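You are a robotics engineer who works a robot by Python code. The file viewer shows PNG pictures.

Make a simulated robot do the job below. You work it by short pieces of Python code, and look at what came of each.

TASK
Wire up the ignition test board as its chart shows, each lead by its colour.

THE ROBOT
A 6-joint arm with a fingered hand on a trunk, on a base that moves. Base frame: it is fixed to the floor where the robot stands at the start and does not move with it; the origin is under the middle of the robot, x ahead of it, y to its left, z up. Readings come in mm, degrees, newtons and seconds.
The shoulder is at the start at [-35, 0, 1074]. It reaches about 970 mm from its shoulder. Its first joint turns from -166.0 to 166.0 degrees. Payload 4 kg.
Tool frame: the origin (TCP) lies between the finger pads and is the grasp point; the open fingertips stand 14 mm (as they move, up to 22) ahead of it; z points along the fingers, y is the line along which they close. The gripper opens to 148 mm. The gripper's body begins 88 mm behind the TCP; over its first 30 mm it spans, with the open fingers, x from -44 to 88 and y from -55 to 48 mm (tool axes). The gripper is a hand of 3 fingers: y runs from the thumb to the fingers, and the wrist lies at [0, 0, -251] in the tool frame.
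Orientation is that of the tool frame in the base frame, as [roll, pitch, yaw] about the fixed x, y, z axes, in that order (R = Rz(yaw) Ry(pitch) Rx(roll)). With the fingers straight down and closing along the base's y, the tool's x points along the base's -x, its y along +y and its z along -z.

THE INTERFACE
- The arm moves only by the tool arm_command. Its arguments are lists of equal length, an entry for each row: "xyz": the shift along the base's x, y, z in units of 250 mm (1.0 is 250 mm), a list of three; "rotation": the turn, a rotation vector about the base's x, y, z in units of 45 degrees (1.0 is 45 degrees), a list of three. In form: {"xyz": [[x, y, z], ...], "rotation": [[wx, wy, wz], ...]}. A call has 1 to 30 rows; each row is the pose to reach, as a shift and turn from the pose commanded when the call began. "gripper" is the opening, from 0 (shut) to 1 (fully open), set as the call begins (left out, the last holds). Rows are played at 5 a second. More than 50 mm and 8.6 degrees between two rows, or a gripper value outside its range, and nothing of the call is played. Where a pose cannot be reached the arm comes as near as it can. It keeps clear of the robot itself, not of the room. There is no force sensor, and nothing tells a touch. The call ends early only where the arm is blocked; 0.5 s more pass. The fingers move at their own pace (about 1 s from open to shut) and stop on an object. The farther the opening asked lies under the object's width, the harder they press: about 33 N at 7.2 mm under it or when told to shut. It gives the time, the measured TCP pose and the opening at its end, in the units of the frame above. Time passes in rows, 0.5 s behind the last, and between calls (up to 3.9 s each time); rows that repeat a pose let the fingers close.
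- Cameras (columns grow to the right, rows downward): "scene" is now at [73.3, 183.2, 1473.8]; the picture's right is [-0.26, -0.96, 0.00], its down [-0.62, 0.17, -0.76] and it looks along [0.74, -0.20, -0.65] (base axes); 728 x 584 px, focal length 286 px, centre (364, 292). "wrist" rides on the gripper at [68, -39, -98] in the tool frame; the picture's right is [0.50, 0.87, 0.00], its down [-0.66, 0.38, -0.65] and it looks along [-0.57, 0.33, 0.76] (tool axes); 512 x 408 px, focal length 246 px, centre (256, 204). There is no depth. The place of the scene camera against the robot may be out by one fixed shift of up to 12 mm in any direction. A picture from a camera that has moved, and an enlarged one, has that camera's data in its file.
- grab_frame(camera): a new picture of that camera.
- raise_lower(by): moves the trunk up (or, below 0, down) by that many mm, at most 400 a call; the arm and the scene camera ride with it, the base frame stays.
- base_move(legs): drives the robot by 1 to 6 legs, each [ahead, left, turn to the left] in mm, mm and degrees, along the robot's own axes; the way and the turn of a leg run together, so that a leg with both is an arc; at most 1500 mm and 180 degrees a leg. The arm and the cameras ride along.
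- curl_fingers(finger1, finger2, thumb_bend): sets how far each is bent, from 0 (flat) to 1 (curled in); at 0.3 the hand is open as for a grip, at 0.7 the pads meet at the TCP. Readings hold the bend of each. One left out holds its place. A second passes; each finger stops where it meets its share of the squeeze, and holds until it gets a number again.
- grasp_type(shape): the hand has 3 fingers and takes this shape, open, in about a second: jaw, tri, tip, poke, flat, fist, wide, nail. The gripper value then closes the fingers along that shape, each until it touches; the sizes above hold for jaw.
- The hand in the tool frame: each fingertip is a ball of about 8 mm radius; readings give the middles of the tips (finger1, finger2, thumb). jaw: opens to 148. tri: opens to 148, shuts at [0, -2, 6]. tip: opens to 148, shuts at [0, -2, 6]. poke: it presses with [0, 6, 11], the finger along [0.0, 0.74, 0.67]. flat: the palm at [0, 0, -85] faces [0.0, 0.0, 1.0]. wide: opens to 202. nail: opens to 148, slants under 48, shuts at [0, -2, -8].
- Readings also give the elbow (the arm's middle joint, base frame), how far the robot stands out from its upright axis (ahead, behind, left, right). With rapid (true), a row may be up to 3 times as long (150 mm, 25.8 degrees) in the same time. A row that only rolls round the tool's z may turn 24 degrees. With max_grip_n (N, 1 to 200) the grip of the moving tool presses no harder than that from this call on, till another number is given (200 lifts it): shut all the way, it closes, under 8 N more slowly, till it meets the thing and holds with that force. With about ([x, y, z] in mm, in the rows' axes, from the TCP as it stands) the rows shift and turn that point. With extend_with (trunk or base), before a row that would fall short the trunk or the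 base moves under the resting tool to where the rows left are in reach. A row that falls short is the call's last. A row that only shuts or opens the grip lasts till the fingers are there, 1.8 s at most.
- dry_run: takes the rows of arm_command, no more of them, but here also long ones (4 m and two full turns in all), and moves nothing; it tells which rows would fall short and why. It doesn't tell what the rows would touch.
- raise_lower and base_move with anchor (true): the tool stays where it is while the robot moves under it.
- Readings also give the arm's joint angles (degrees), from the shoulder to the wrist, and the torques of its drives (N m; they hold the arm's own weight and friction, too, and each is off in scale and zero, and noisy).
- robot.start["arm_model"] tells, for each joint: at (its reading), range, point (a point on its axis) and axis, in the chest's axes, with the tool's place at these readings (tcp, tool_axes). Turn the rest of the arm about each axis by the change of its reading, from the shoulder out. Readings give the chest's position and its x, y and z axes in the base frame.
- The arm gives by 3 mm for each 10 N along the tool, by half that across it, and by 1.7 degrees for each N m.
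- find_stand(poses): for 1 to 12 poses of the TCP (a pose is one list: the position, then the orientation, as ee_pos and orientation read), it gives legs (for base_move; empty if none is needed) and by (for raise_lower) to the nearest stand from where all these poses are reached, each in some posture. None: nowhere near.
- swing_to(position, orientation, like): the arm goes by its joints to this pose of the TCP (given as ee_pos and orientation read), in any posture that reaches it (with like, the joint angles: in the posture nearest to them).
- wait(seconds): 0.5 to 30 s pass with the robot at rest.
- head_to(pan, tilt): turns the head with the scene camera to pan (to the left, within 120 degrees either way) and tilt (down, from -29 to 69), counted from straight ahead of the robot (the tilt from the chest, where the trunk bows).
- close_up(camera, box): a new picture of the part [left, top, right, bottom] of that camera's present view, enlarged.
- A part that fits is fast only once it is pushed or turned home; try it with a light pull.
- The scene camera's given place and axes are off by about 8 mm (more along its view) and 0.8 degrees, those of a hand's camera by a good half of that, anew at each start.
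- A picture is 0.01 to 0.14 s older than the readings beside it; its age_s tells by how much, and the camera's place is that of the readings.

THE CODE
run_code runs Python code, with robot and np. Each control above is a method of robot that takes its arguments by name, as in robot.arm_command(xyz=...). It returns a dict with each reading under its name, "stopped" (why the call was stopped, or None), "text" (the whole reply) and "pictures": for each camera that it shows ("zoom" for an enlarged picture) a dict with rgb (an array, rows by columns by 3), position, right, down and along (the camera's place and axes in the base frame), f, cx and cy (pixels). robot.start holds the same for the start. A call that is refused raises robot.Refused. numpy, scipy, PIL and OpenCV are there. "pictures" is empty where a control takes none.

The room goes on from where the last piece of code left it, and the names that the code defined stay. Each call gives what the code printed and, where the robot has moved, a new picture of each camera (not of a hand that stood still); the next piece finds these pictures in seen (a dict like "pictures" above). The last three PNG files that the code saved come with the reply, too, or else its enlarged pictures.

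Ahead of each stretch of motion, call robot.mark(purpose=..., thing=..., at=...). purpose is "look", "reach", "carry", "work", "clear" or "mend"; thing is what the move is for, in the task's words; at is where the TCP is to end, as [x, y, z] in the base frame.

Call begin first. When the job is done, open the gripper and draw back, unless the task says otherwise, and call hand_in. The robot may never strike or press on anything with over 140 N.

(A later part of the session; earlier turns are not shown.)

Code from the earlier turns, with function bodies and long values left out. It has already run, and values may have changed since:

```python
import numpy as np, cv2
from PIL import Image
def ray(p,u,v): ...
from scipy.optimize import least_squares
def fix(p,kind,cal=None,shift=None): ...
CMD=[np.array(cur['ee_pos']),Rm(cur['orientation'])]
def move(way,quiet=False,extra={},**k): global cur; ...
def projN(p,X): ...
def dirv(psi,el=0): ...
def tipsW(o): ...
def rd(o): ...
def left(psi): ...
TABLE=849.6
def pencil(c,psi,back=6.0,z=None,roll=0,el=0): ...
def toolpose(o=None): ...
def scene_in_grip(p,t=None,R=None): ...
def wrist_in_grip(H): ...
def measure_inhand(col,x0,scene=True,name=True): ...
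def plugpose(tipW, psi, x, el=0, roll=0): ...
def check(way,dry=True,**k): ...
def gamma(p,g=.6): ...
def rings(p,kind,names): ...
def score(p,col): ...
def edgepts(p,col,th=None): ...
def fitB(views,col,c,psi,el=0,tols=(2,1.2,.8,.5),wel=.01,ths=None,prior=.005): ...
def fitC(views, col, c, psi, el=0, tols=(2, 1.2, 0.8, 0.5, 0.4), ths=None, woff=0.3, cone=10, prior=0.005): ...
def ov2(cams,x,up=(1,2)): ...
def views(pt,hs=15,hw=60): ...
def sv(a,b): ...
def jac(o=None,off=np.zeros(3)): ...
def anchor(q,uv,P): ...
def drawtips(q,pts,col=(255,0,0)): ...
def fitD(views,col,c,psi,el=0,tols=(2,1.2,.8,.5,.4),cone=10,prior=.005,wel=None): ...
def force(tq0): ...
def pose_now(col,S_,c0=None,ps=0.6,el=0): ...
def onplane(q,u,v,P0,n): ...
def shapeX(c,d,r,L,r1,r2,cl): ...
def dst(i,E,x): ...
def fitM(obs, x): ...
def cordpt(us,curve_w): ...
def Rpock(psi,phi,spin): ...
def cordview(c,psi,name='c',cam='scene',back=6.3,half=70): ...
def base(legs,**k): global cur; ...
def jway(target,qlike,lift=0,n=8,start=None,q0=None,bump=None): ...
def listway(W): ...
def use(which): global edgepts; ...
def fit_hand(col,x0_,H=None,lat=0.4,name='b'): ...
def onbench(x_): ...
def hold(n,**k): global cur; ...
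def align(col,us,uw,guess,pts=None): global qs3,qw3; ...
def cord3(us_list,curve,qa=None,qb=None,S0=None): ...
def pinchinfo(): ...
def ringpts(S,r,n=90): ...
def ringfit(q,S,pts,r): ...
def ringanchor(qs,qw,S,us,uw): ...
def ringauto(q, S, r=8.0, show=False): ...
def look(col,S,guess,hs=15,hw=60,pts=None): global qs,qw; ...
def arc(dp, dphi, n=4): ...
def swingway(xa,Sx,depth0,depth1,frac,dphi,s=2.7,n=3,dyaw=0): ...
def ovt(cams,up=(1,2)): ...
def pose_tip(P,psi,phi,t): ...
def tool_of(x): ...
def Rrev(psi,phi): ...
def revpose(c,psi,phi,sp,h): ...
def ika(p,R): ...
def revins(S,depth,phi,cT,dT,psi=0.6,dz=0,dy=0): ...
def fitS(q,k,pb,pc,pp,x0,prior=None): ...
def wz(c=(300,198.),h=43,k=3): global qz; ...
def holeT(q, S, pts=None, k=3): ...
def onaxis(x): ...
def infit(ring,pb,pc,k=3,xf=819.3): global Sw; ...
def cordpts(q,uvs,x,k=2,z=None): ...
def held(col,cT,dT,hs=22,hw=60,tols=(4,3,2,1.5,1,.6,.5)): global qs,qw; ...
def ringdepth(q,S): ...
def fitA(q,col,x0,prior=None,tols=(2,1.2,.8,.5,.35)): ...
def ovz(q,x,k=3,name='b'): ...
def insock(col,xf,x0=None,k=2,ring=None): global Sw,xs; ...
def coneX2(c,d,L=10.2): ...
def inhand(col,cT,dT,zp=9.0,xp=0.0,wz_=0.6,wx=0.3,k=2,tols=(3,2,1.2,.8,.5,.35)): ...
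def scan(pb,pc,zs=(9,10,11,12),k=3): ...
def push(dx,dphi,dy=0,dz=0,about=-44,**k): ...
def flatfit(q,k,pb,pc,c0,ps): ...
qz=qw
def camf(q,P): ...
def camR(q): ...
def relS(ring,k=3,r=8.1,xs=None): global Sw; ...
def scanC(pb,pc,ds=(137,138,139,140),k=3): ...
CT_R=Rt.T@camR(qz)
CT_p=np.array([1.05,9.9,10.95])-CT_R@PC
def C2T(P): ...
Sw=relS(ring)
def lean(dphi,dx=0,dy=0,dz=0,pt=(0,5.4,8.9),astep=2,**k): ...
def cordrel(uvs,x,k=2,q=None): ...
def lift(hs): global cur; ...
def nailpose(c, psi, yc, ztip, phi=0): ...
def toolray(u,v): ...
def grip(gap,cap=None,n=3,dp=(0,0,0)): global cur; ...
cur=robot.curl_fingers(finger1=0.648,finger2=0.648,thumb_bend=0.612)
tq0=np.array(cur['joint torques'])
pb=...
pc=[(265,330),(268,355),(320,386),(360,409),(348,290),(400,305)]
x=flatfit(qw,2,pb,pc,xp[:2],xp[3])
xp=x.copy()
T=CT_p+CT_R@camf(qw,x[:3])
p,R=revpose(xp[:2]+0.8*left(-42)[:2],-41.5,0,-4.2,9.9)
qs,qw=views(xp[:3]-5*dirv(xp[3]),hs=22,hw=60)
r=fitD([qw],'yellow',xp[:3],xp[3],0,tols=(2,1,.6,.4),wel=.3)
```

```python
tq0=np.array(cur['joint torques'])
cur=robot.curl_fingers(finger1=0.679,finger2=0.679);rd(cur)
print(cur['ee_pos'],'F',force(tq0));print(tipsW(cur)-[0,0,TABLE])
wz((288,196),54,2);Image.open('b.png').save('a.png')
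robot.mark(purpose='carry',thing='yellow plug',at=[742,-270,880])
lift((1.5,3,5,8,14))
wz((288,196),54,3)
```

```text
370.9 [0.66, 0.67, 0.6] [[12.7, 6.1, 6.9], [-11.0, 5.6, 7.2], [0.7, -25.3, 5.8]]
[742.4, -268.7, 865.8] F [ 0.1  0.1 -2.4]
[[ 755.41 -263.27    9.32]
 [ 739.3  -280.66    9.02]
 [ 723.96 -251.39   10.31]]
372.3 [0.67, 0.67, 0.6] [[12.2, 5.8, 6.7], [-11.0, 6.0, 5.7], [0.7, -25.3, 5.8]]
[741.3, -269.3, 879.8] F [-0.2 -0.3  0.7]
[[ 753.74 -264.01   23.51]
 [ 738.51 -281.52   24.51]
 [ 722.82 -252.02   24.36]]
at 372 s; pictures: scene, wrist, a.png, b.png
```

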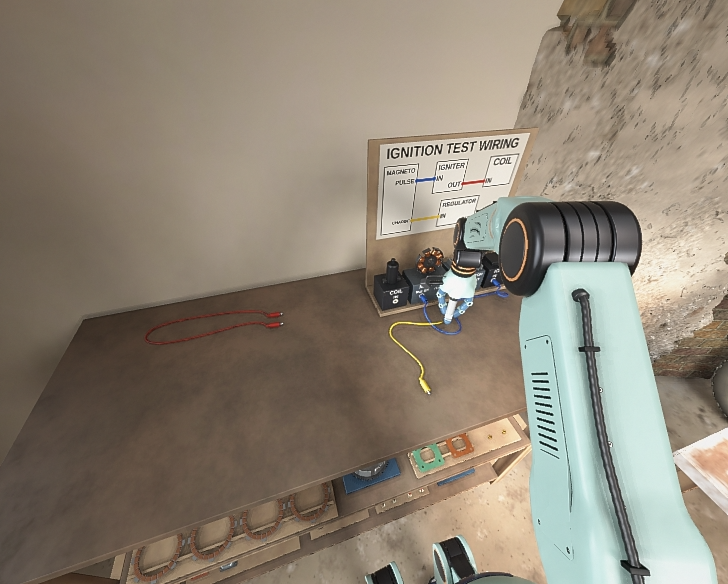

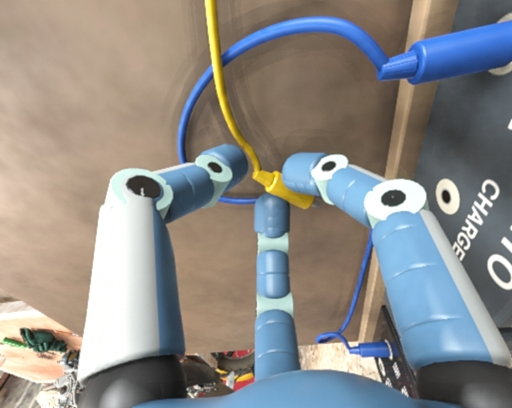

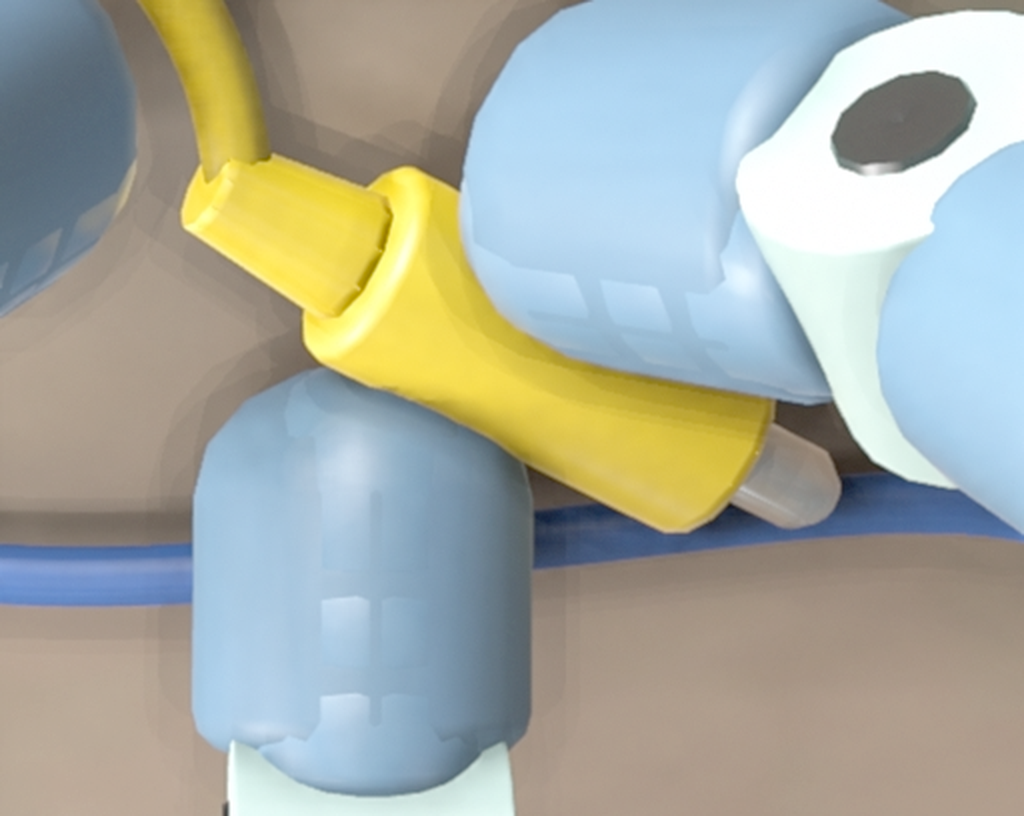

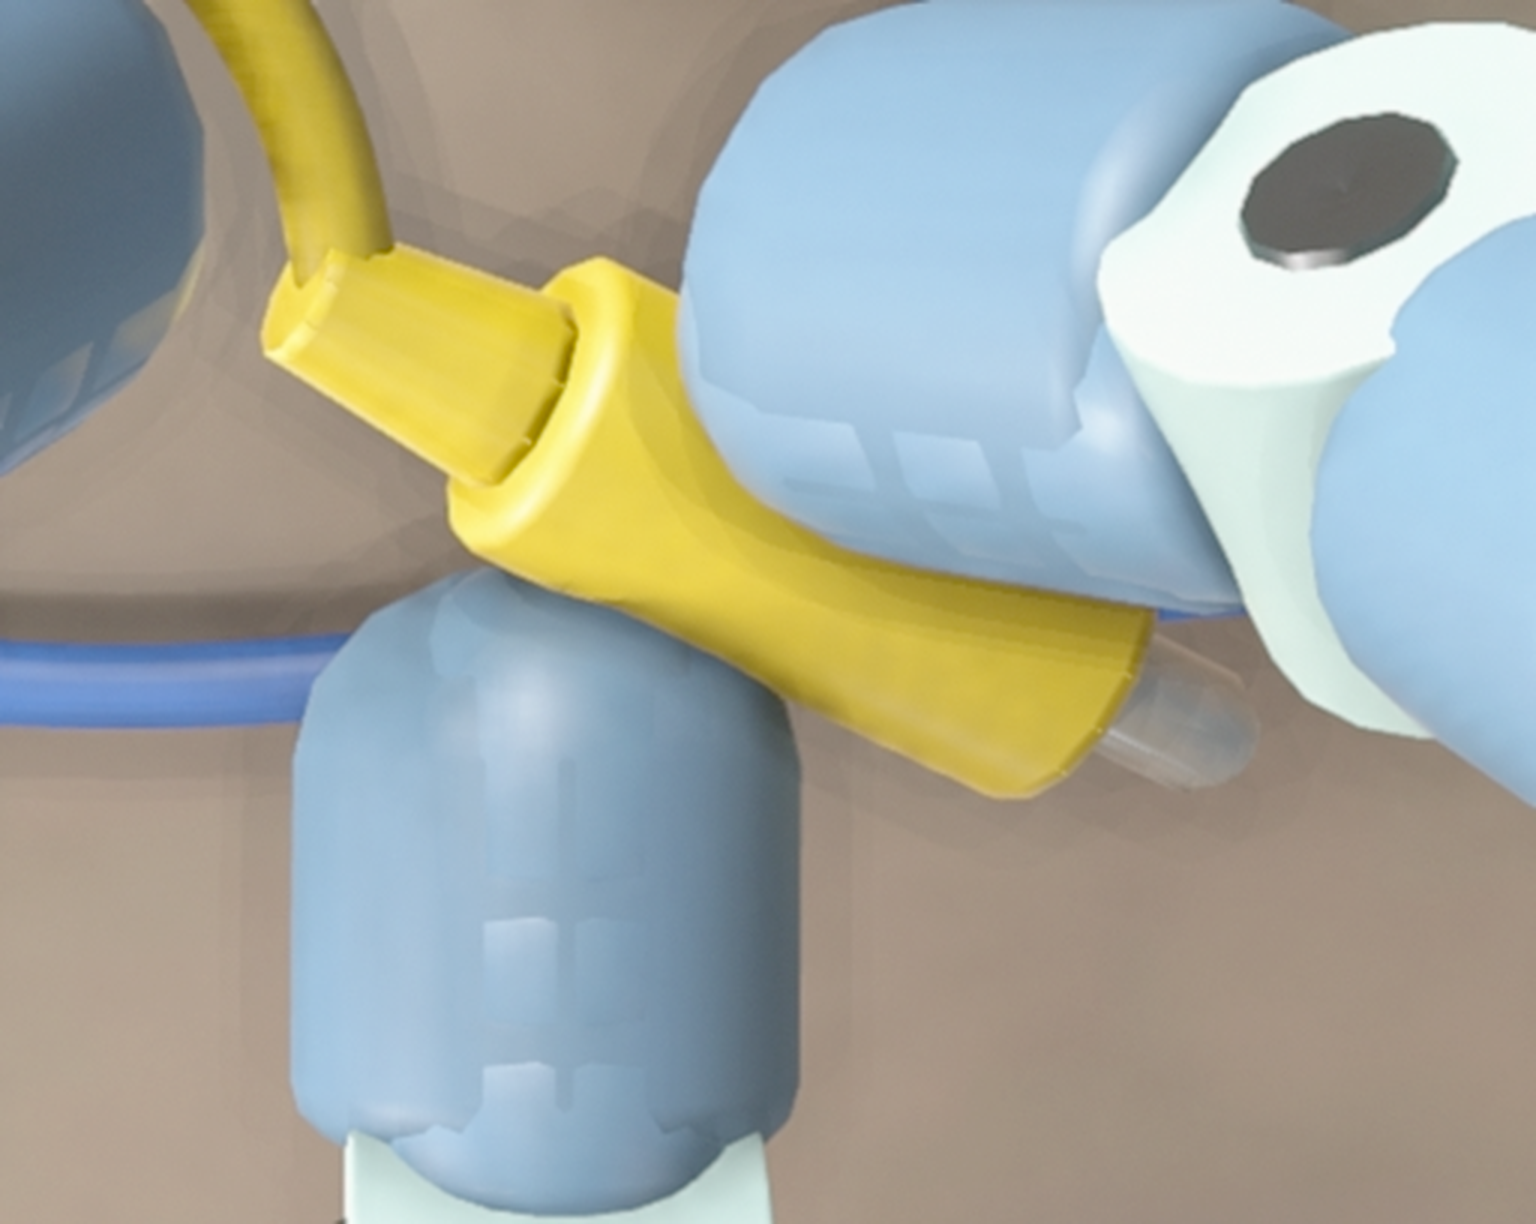

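```python
pb=[(448,495),(452,527),(472,549),(550,586),(640,622),(720,662),(800,701),(900,753),(985,795),(1025,797),(1065,773),(1110,718),(1142,660),(1155,620),(678,295),(610,259),(585,262),(560,275)]
pc=[(262,330),(267,357),(350,409),(430,457),(398,244),(460,265),(520,287)]
t,Rt=toolpose();x0=np.r_[t+Rt@[1,11,10],-41,0]
res=scanC(pb,pc,ds=(137,138,139))
```

```text
None [-39.99   2.37] 0.096 cam [ 19.43  -7.58 138.92] tool [ 1.71 11.17 10.79] cone end [  1.1  -12.01  11.65] tip-S [-50.8  -16.19 -20.86]
137 [-42.29  -1.77] 0.113 cam [ 19.21  -7.49 137.05] tool [ 2.59 10.41  9.3 ] cone end [  2.92 -12.77   8.48] tip-S [-51.36 -15.69 -20.98]
138 [-41.21   0.2 ] 0.099 cam [ 19.32  -7.54 138.02] tool [ 2.13 10.8  10.08] cone end [  2.02 -12.4   10.05] tip-S [-51.08 -16.   -20.99]
139 [-39.89   2.56] 0.095 cam [ 19.44  -7.59 139.  ] tool [ 1.67 11.2  10.85] cone end [  1.03 -11.97  11.78] tip-S [-50.77 -16.2  -20.85]
at 372 s; pictures: none, as the robot has not moved
```

```python
x=res[2];PC=camf(qz,x[:3]);DC=camR(qz).T@dirv(x[3],x[4]);cT=CT_p+CT_R@PC;dT=CT_R@DC;print(cT,dT)
Se=np.array([818.3,-274.8,891.8])
p,R=revins(Se,-4,8,cT,dT);print(p)
robot.mark(purpose='carry',thing='yellow plug',at=p.round(0).tolist())
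o=move([(p+[-18,2,-3],Rrev(-14,5)),(p-[-0.3,-0.6,0.4],R)],step=9,astep=6)
tq0=np.array(cur['joint torques'])
wz((288,196),54,3)
def tipnow():
    c_=qz['position']+camR(qz)@PC;d2=camR(qz)@DC;return c_,d2,c_+22.2*d2
print('tip',tipnow()[2],tipnow()[1])
```

```text
[ 2.13 10.8  10.08] [0. 1. 0.]
[ 780.24 -277.44  897.21]
t 374.3 pos [780.1, -276.9, 897.2] err [-0.44 -0.06  0.39] aerr [-0.3 -0.   0. ] 
 q [23.1, 40.3, 0.0, 71.6, 8.4, 52.1, -27.7] tips [[12.2, 5.8, 6.7], [-11.0, 6.0, 5.7], [0.7, -25.3, 5.8]] [0.67, 0.67, 0.6] base [200.5, -43.6, 0.4] chest [135.8, -42.3, 1079.0]
tip [ 813.03 -275.45  893.6 ] [0.99 0.02 0.14]
at 374 s; pictures: scene, wrist, b.png
```

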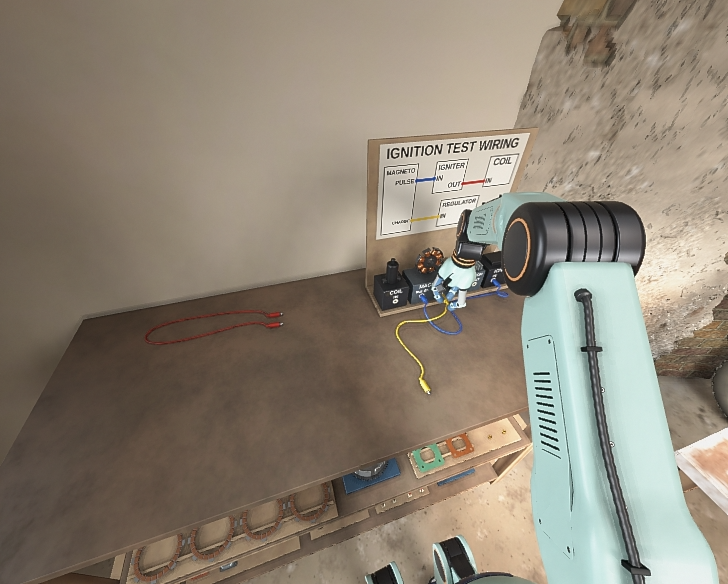

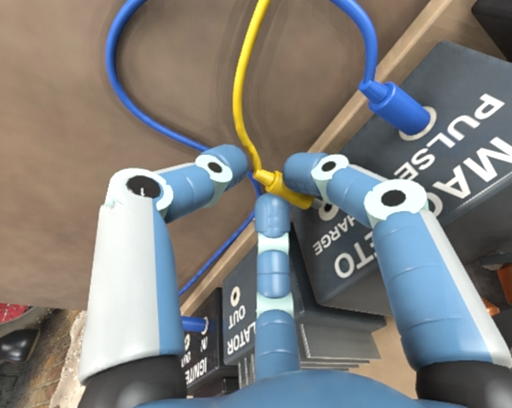

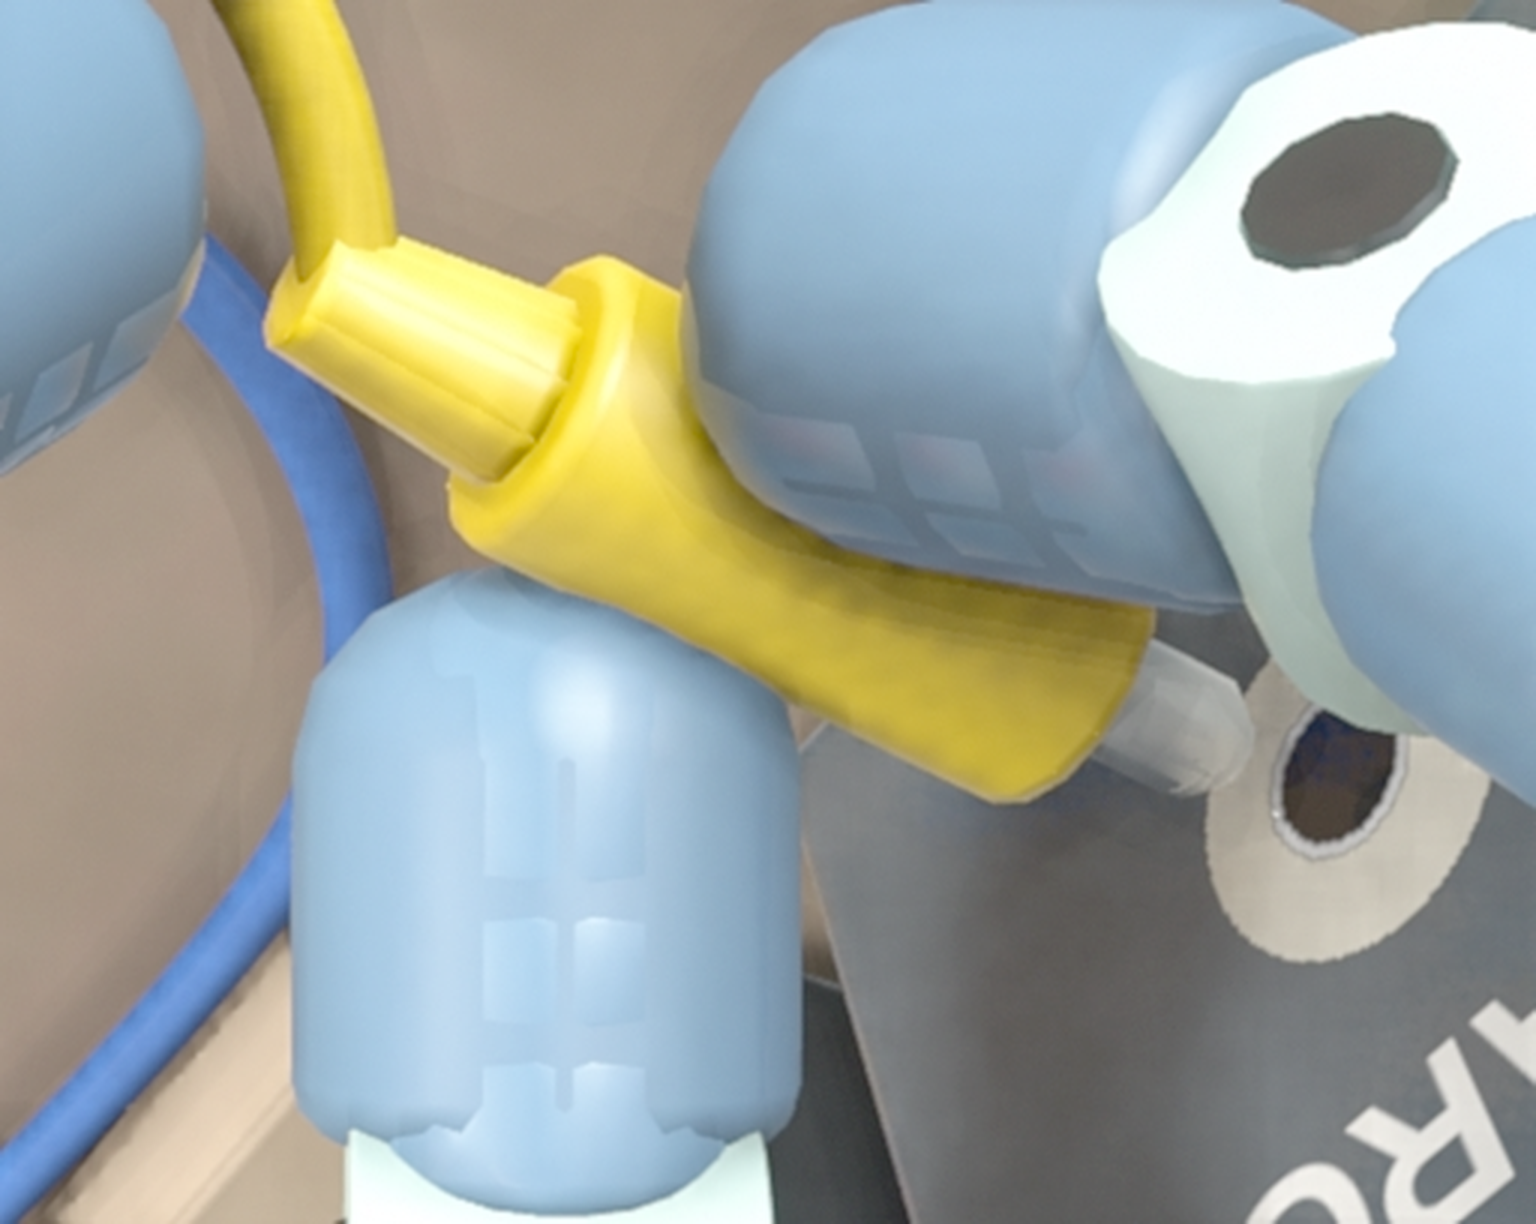

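```python
def ringC(ring,k=3,r=8.1,S0=None):
    S0=Sw if S0 is None else S0;pts=np.array(ring,float)/k
    def f(x):
        P=projN(qz,ringpts(x,r,720));return np.array([np.linalg.norm(P-p,axis=1).min() for p in pts])
    b=ringfit(qz,S0,pts,r);o_,d_=ray(qz,*b[0]);s0=(S0-o_)@d_/(d_@d_);S1=o_+d_*s0
    s=least_squares(f,S1,diff_step=1e-5,x_scale=1.0);print('ring free',s.x,np.sqrt((s.fun**2).mean()).round(2),'cam',camf(qz,s.x),'| on old depth',S1,'cam',camf(qz,S1));return s.x,S1
ring=[(1205,820),(1211,870),(1234,920),(1268,951),(1312,963),(1360,952),(1408,922),(1448,877),(1475,825),(1487,785),(1243,695),(1265,665)]
Sa,Sb=ringC(ring,S0=np.array([819.0,-273.7,892.3]))
print('tip-S',tipnow()[2]-Sa,tipnow()[2]-Sb)
```

```text
ring free [ 817.72 -274.33  894.11] 0.44 cam [ 43.12   2.04 146.31] | on old depth [ 818.88 -275.09  893.06] cam [ 43.59   2.13 147.99]
tip-S [-4.69 -1.12 -0.51] [-5.85 -0.36  0.55]
at 374 s; pictures: none, as the robot has not moved
```

```python
Sw=Sa.copy();e0=np.array(cur['ee_pos'])
robot.mark(purpose='work',thing='yellow plug into MAGNETO CHARGE',at=[785,-276,898])
o=move([(CMD[0]+[3.5,1.0,0.5],CMD[1])],step=1.8)
print('moved',np.array(cur['ee_pos'])-e0,'F',force(tq0));wz((288,196),54,3)
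print('tip-S',tipnow()[2]-Sw)
```

```text
t 375.2 pos [782.4, -276.7, 897.9] err [-1.64 -0.86  0.59] aerr [-0.3 -0.  -0.1] 
 q [22.9, 40.7, 0.0, 70.6, 8.3, 52.6, -27.2] tips [[12.2, 5.8, 6.7], [-11.0, 6.0, 5.7], [0.7, -25.3, 5.8]] [0.67, 0.67, 0.6] base [200.5, -43.6, 0.4] chest [135.9, -42.2, 1079.0]
moved [2.3 0.2 0.7] F [-0.  -0.3 -0.1]
tip-S [-1.2   0.35 -1.11]
at 375 s; pictures: scene, wrist, b.png
```

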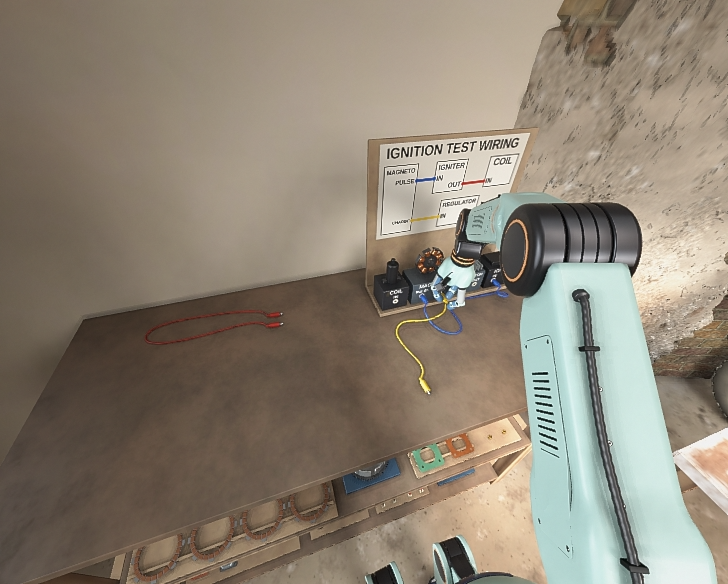

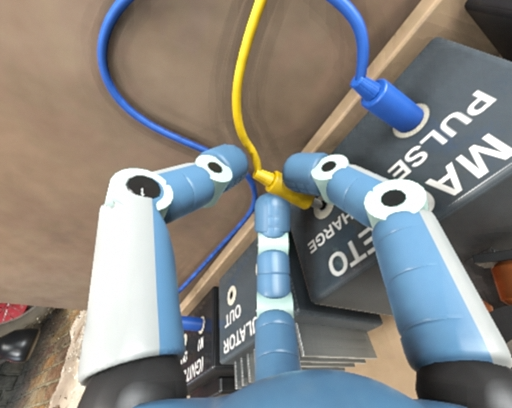

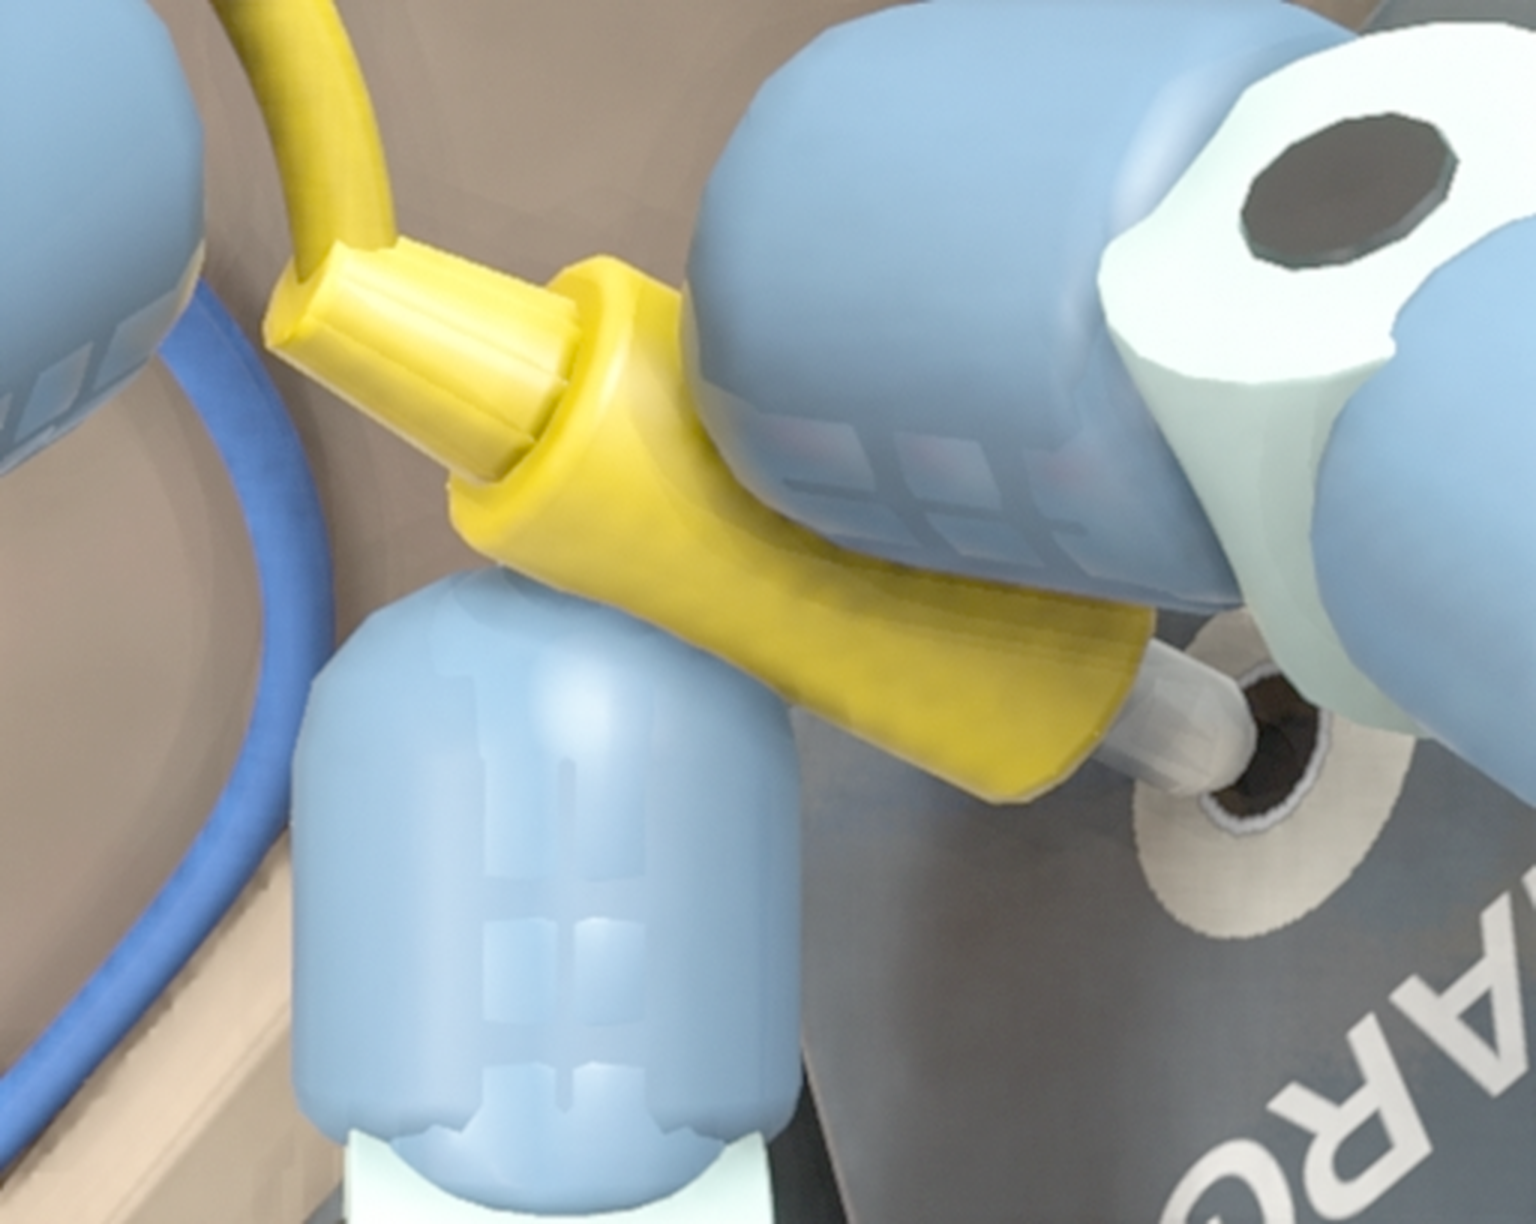

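```python
ring=[(1133,800),(1139,848),(1161,897),(1194,928),(1238,939),(1286,928),(1335,897),(1375,852),(1403,797),(1414,750),(1195,642),(1222,617)]
Sa,Sb=ringC(ring)
print('tip-S',tipnow()[2]-Sa,tipnow()[2]-Sb)
```

```text
ring free [ 817.95 -273.56  892.92] 0.66 cam [ 39.92   1.09 145.69] | on old depth [ 817.54 -273.31  893.29] cam [ 39.75   1.06 145.11]
tip-S [-1.43 -0.42  0.08] [-1.02 -0.67 -0.28]
at 375 s; pictures: none, as the robot has not moved
```

```python
Sw=(Sa+Sb)/2;e0=np.array(cur['ee_pos']);tq0=np.array(cur['joint torques'])
o=move([(CMD[0]+[3.2,0.4,0.2],CMD[1])],step=1.4)
print('moved',np.array(cur['ee_pos'])-e0,'F',force(tq0));wz((288,196),54,3)
print('tip-S',tipnow()[2]-Sw);print('tips-S',(tipsW(cur)-Sw).round(1).tolist())
```

```text
t 376.5 pos [787.1, -276.2, 898.0] err [-0.14 -0.76  0.49] aerr [-0.3  0.1 -0.1] 
 q [22.7, 41.2, 0.0, 69.7, 8.2, 53.0, -26.9] tips [[12.0, 5.9, 5.8], [-11.0, 6.0, 5.7], [0.7, -25.3, 5.8]] [0.67, 0.67, 0.6] base [200.5, -43.6, 0.4] chest [135.7, -42.3, 1079.0]
moved [4.7 0.5 0.1] F [1.2 0.4 0.8]
tip-S [ 2.3  -1.28 -0.08]
tips-S [[-24.1, 9.3, -0.1], [-23.8, -13.7, 0.1], [-54.9, -2.3, -4.3]]
at 376 s; pictures: scene, wrist, b.png
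```

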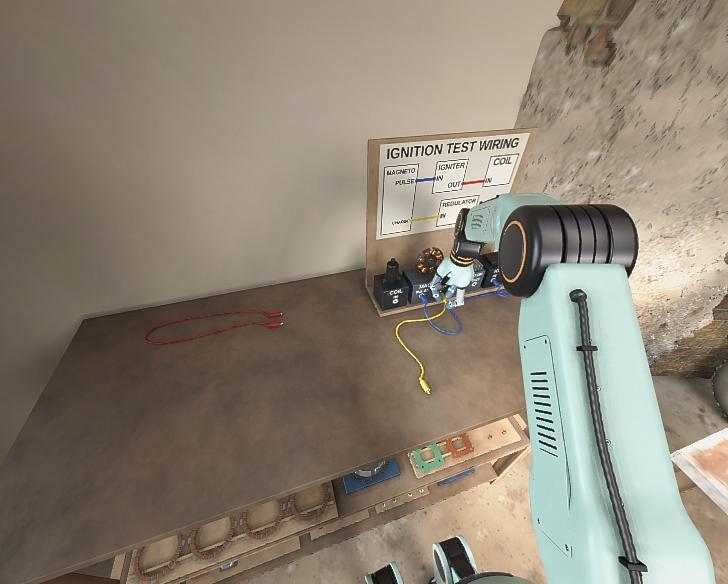

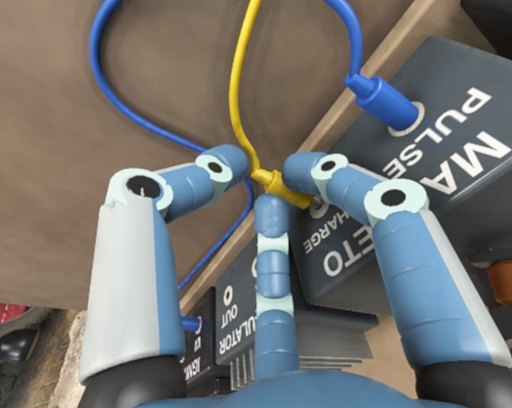

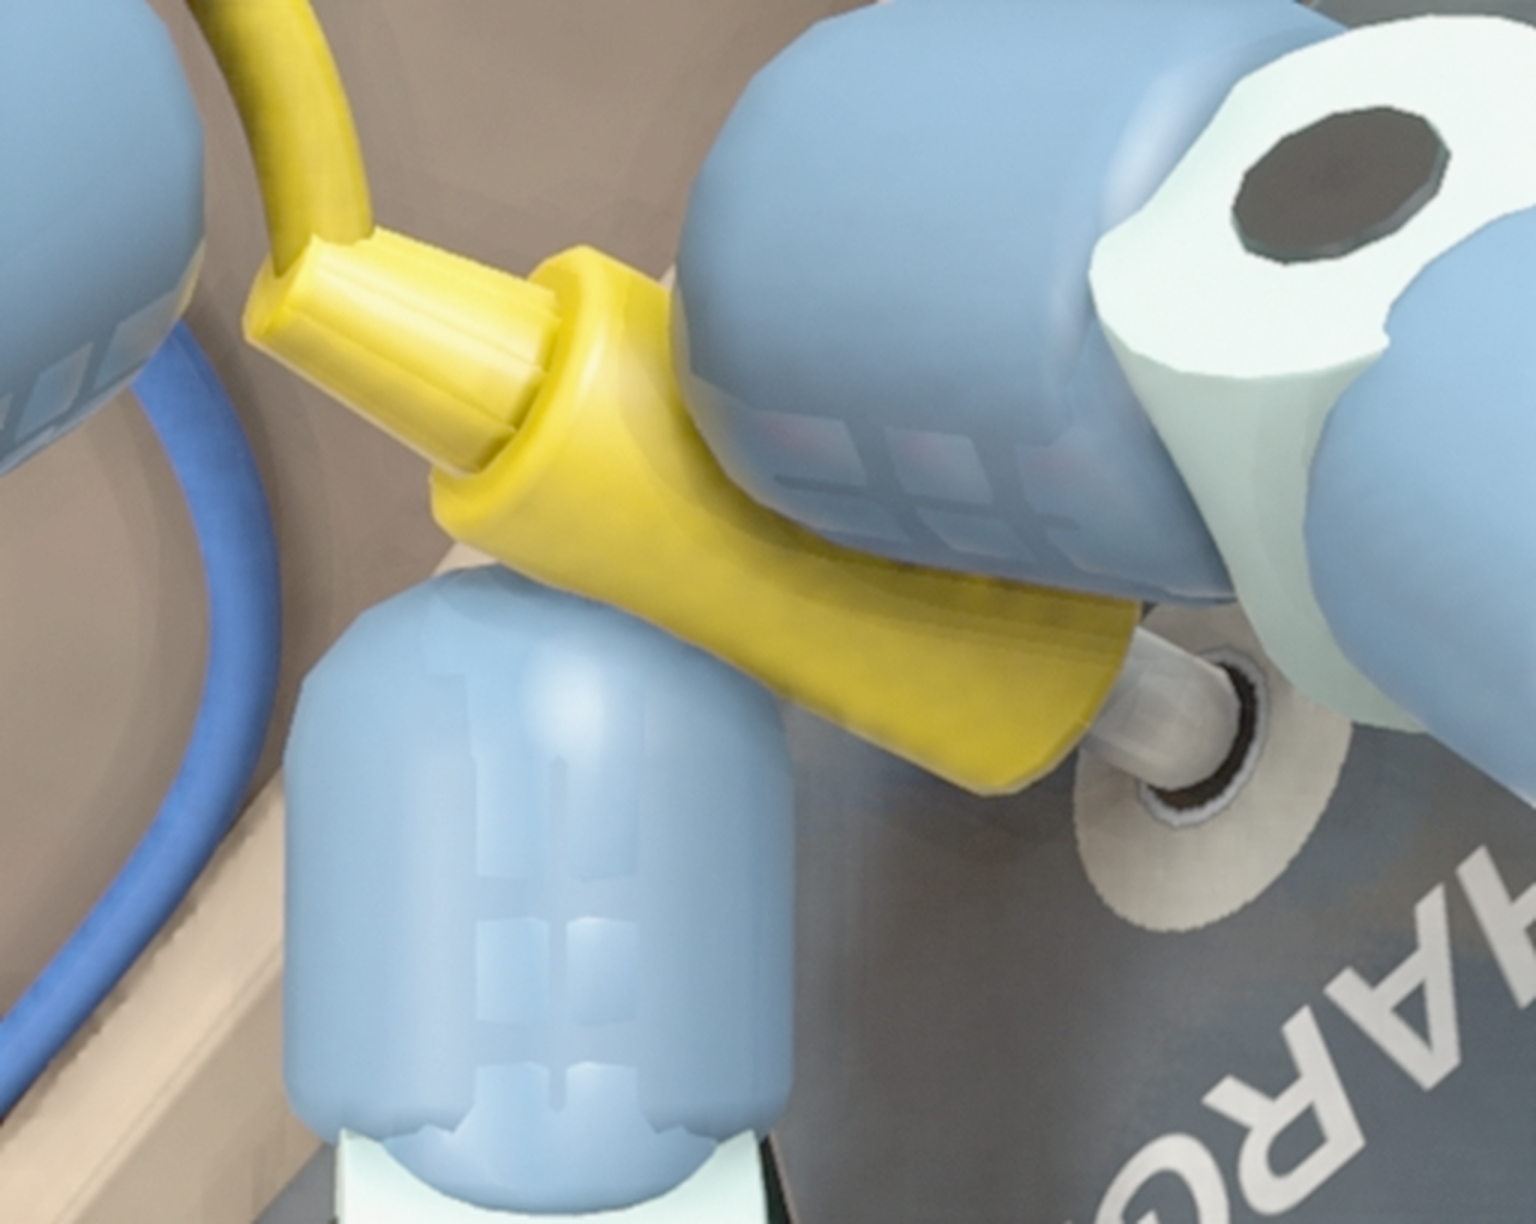

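```python
e0=np.array(cur['ee_pos'])
o=move([(CMD[0]+[0.2,0,3.4],CMD[1])],step=1.2)
print('moved',np.array(cur['ee_pos'])-e0,'F',force(tq0));wz((288,196),54,3)
print('tips-S',(tipsW(cur)-Sw).round(1).tolist())
```

```text
t 377.7 pos [787.3, -276.0, 901.5] err [-0.14 -0.56  0.59] aerr [-0.4 -0.  -0.1] 
 q [22.7, 41.0, 0.0, 69.3, 8.1, 53.5, -26.9] tips [[10.0, 6.0, 5.3], [-9.4, 6.1, 6.4], [0.7, -25.3, 5.8]] [0.68, 0.68, 0.6] base [200.5, -43.6, 0.4] chest [135.8, -42.2, 1079.0]
moved [0.2 0.2 3.5] F [-0.2  0.2 -0.1]
tips-S [[-23.9, 7.5, 3.9], [-23.4, -11.9, 3.0], [-54.7, -2.1, -0.9]]
at 378 s; pictures: scene, wrist, b.png
```

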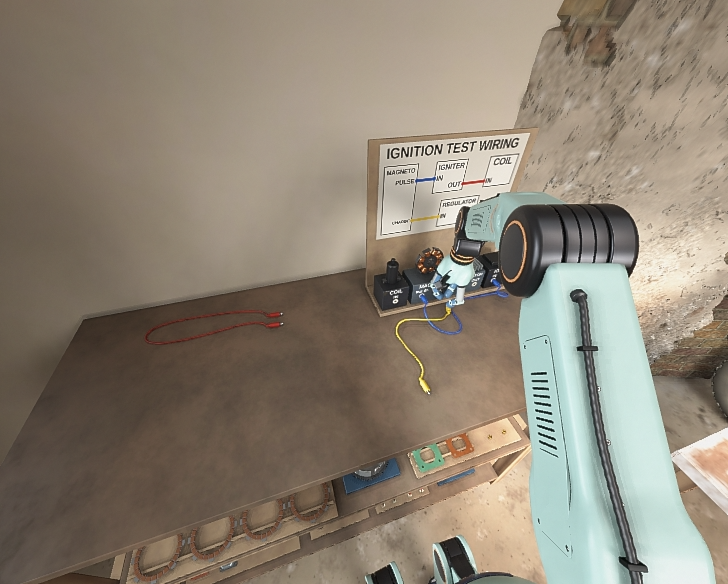

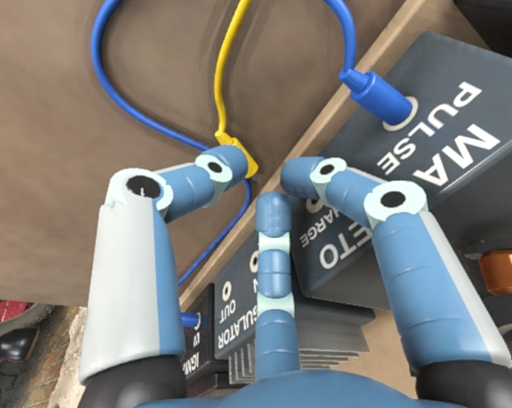

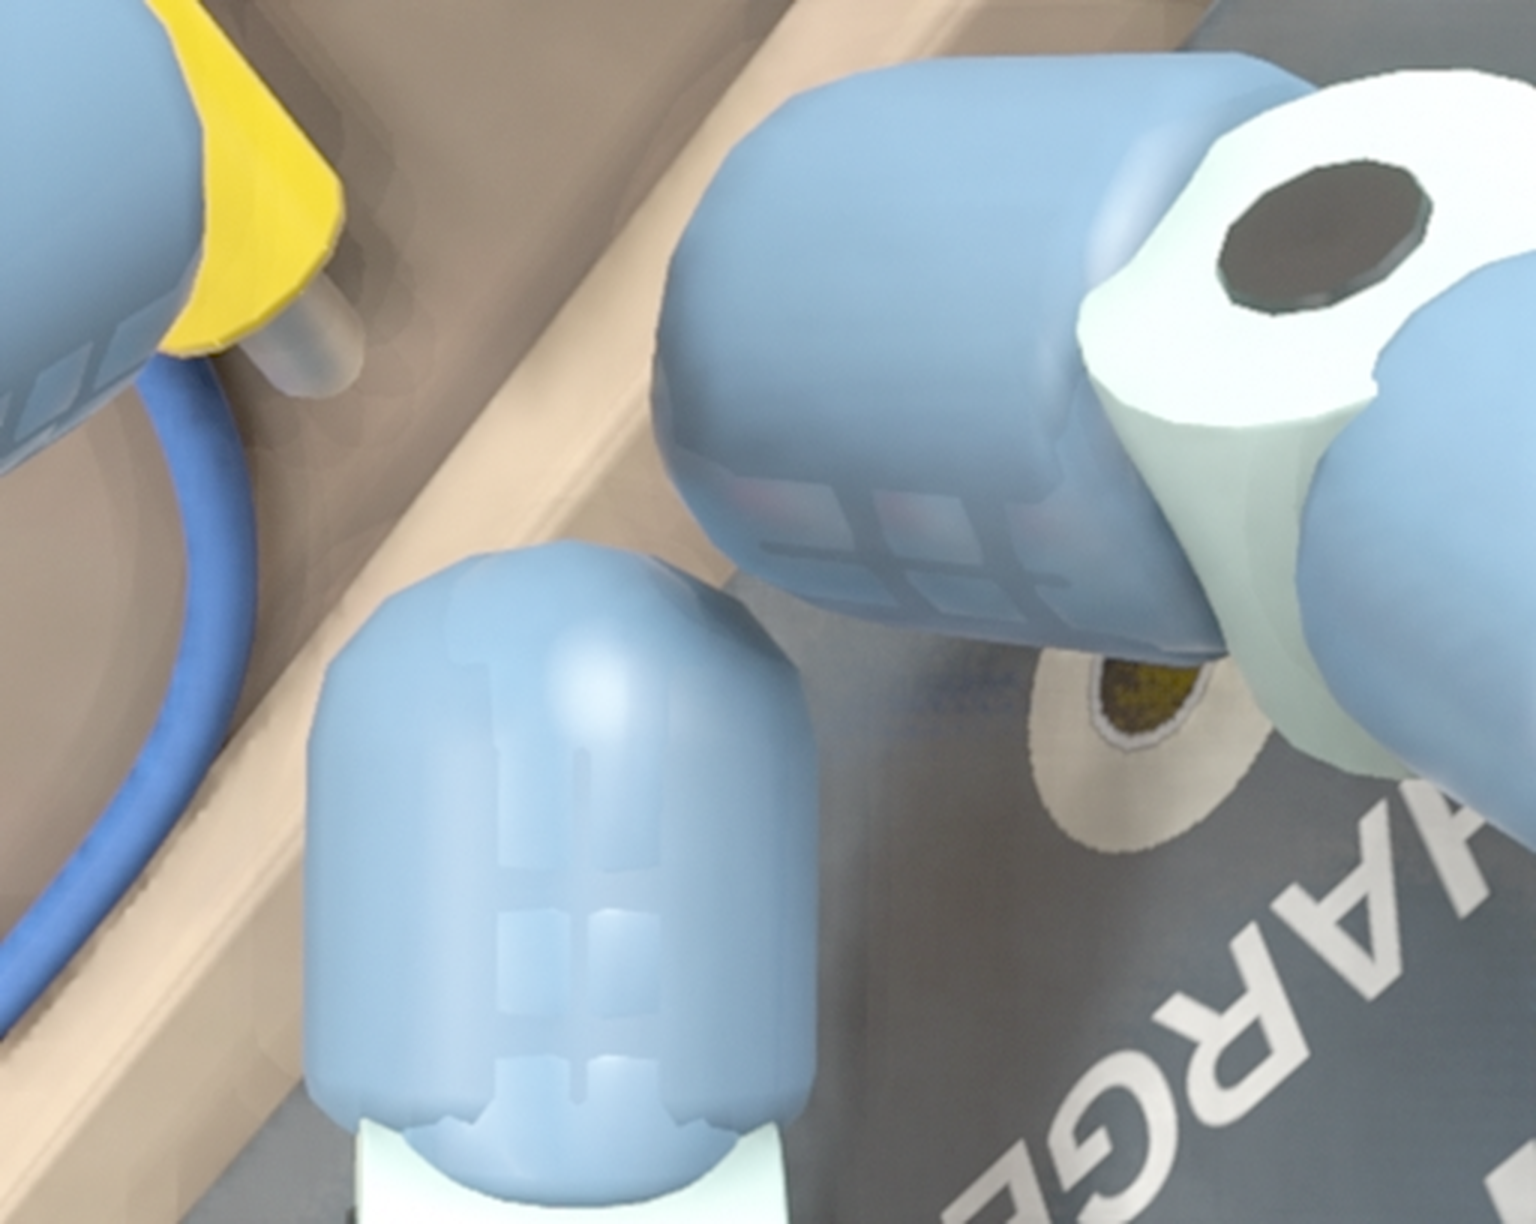

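```python
pic=robot.close_up(camera='scene',box=[380,270,490,358])['pictures']['zoom']
def tv(pic,kind,c,half=90,z=852,sc=5,name='a'):
    q=fix(pic,kind);n=2*half*sc;g=(np.arange(n)+.5)/sc-half
    Y,X=np.meshgrid(-g,-g);W=np.stack([X+c[0],Y+c[1],np.full_like(X,z)],-1)
    U=projN(q,W)-.5;im=cv2.remap(gamma(pic),U[...,0].astype(np.float32),U[...,1].astype(np.float32),cv2.INTER_CUBIC)
    for xx in range(int(c[0]-half)//20*20,int(c[0]+half)+20,20):
        for yy in range(int(c[1]-half)//20*20,int(c[1]+half)+20,20):
            u,v=int((c[1]-yy+half)*sc),int((c[0]-xx+half)*sc);cv2.circle(im,(u,v),2,(255,255,255),-1)
        cv2.putText(im,str(xx),(2,int((c[0]-xx+half)*sc)+4),0,.45,(255,255,255),1)
    for yy in range(int(c[1]-half)//20*20,int(c[1]+half)+20,20): cv2.putText(im,str(yy),(int((c[1]-yy+half)*sc)-18,12),0,.45,(255,255,255),1)
    Image.fromarray(im).save(name+'.png')
tv(pic,'scene',[740,-250])
tv(robot.grab_frame(camera='wrist')['pictures']['wrist'],'wrist',[740,-250],name='b')
```

```text
at 378 s; pictures: a.png, b.png
```

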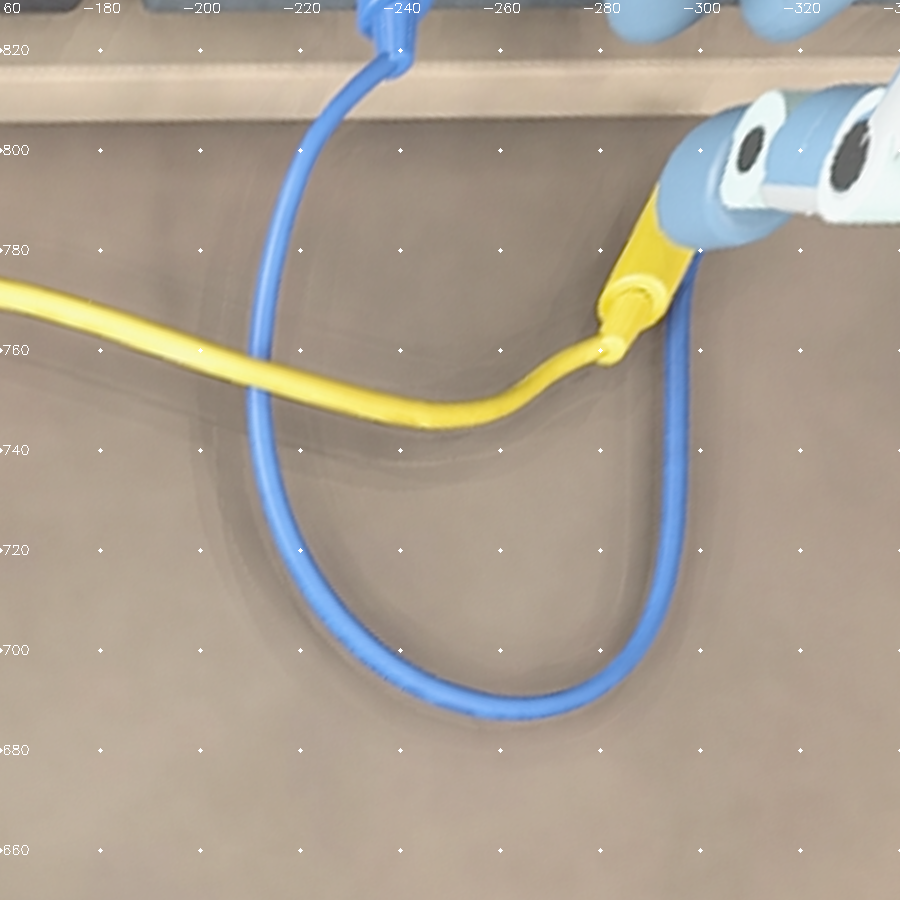

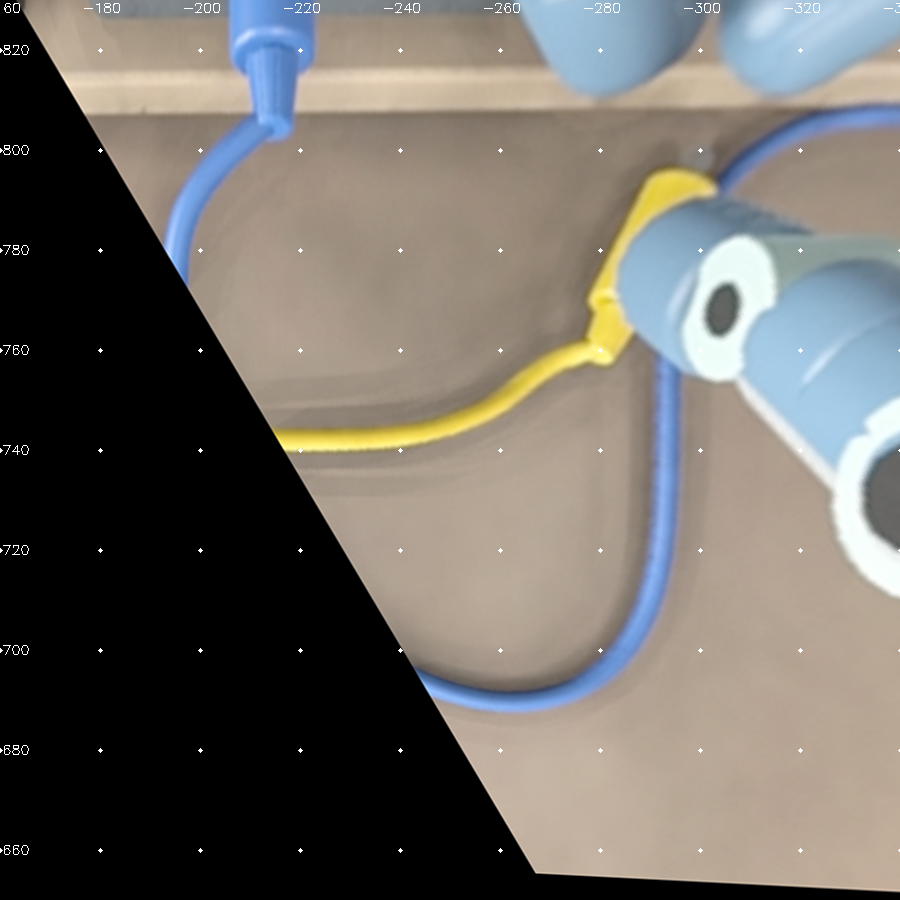

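```python
c=np.array([777.7,-289.0])
robot.mark(purpose='mend',thing='yellow plug',at=[768,-286,878])
cur=robot.curl_fingers(finger1=0.638,finger2=0.638,thumb_bend=0.60)
p,R=revpose(c,-18,2,-3,22)
o=move([(CMD[0]+[-14,-4,-3],Rrev(-6,6)),(p,R)],step=8,astep=5);rd(cur)
tq0=np.array(cur['joint torques']);print(tipsW(cur)-[0,0,TABLE])
qs,qw=views(np.r_[c,856]-5*dirv(-25),hs=22,hw=60); sv(qs,qw)
r=fitD([qw],'yellow',np.r_[c,856],-25,0,tols=(3,2,1,.6,.4),wel=.3);print(r,'C2T',CT_p+CT_R@camf(qw,r[0][:3]))
```

```text
t 380.2 pos [767.0, -285.0, 878.4] err [-0.33  0.63  1.07] aerr [-0.1   0.03 -0.1 ] 
 q [23.0, 44.1, 0.0, 67.2, 4.5, 57.9, -6.6] tips [[18.0, 9.7, 5.6], [-17.5, 9.5, 5.9], [-0.3, -26.1, 5.7]] [0.63, 0.63, 0.6] base [200.5, -43.6, 0.4] chest [135.8, -42.3, 1079.0]
380.2 [0.63, 0.63, 0.6] [[18.0, 9.7, 5.6], [-17.5, 9.5, 5.9], [-0.3, -26.1, 5.7]]
[[ 781.99 -270.97   23.51]
 [ 770.78 -304.66   23.27]
 [ 742.3  -277.25   22.19]]
(array([ 777.82, -288.27,  857.29,  -26.38,   -0.05]), 0.08, [420]) C2T [ 1.37 10.99 20.41]
at 380 s; pictures: scene, wrist, a.png, b.png
```

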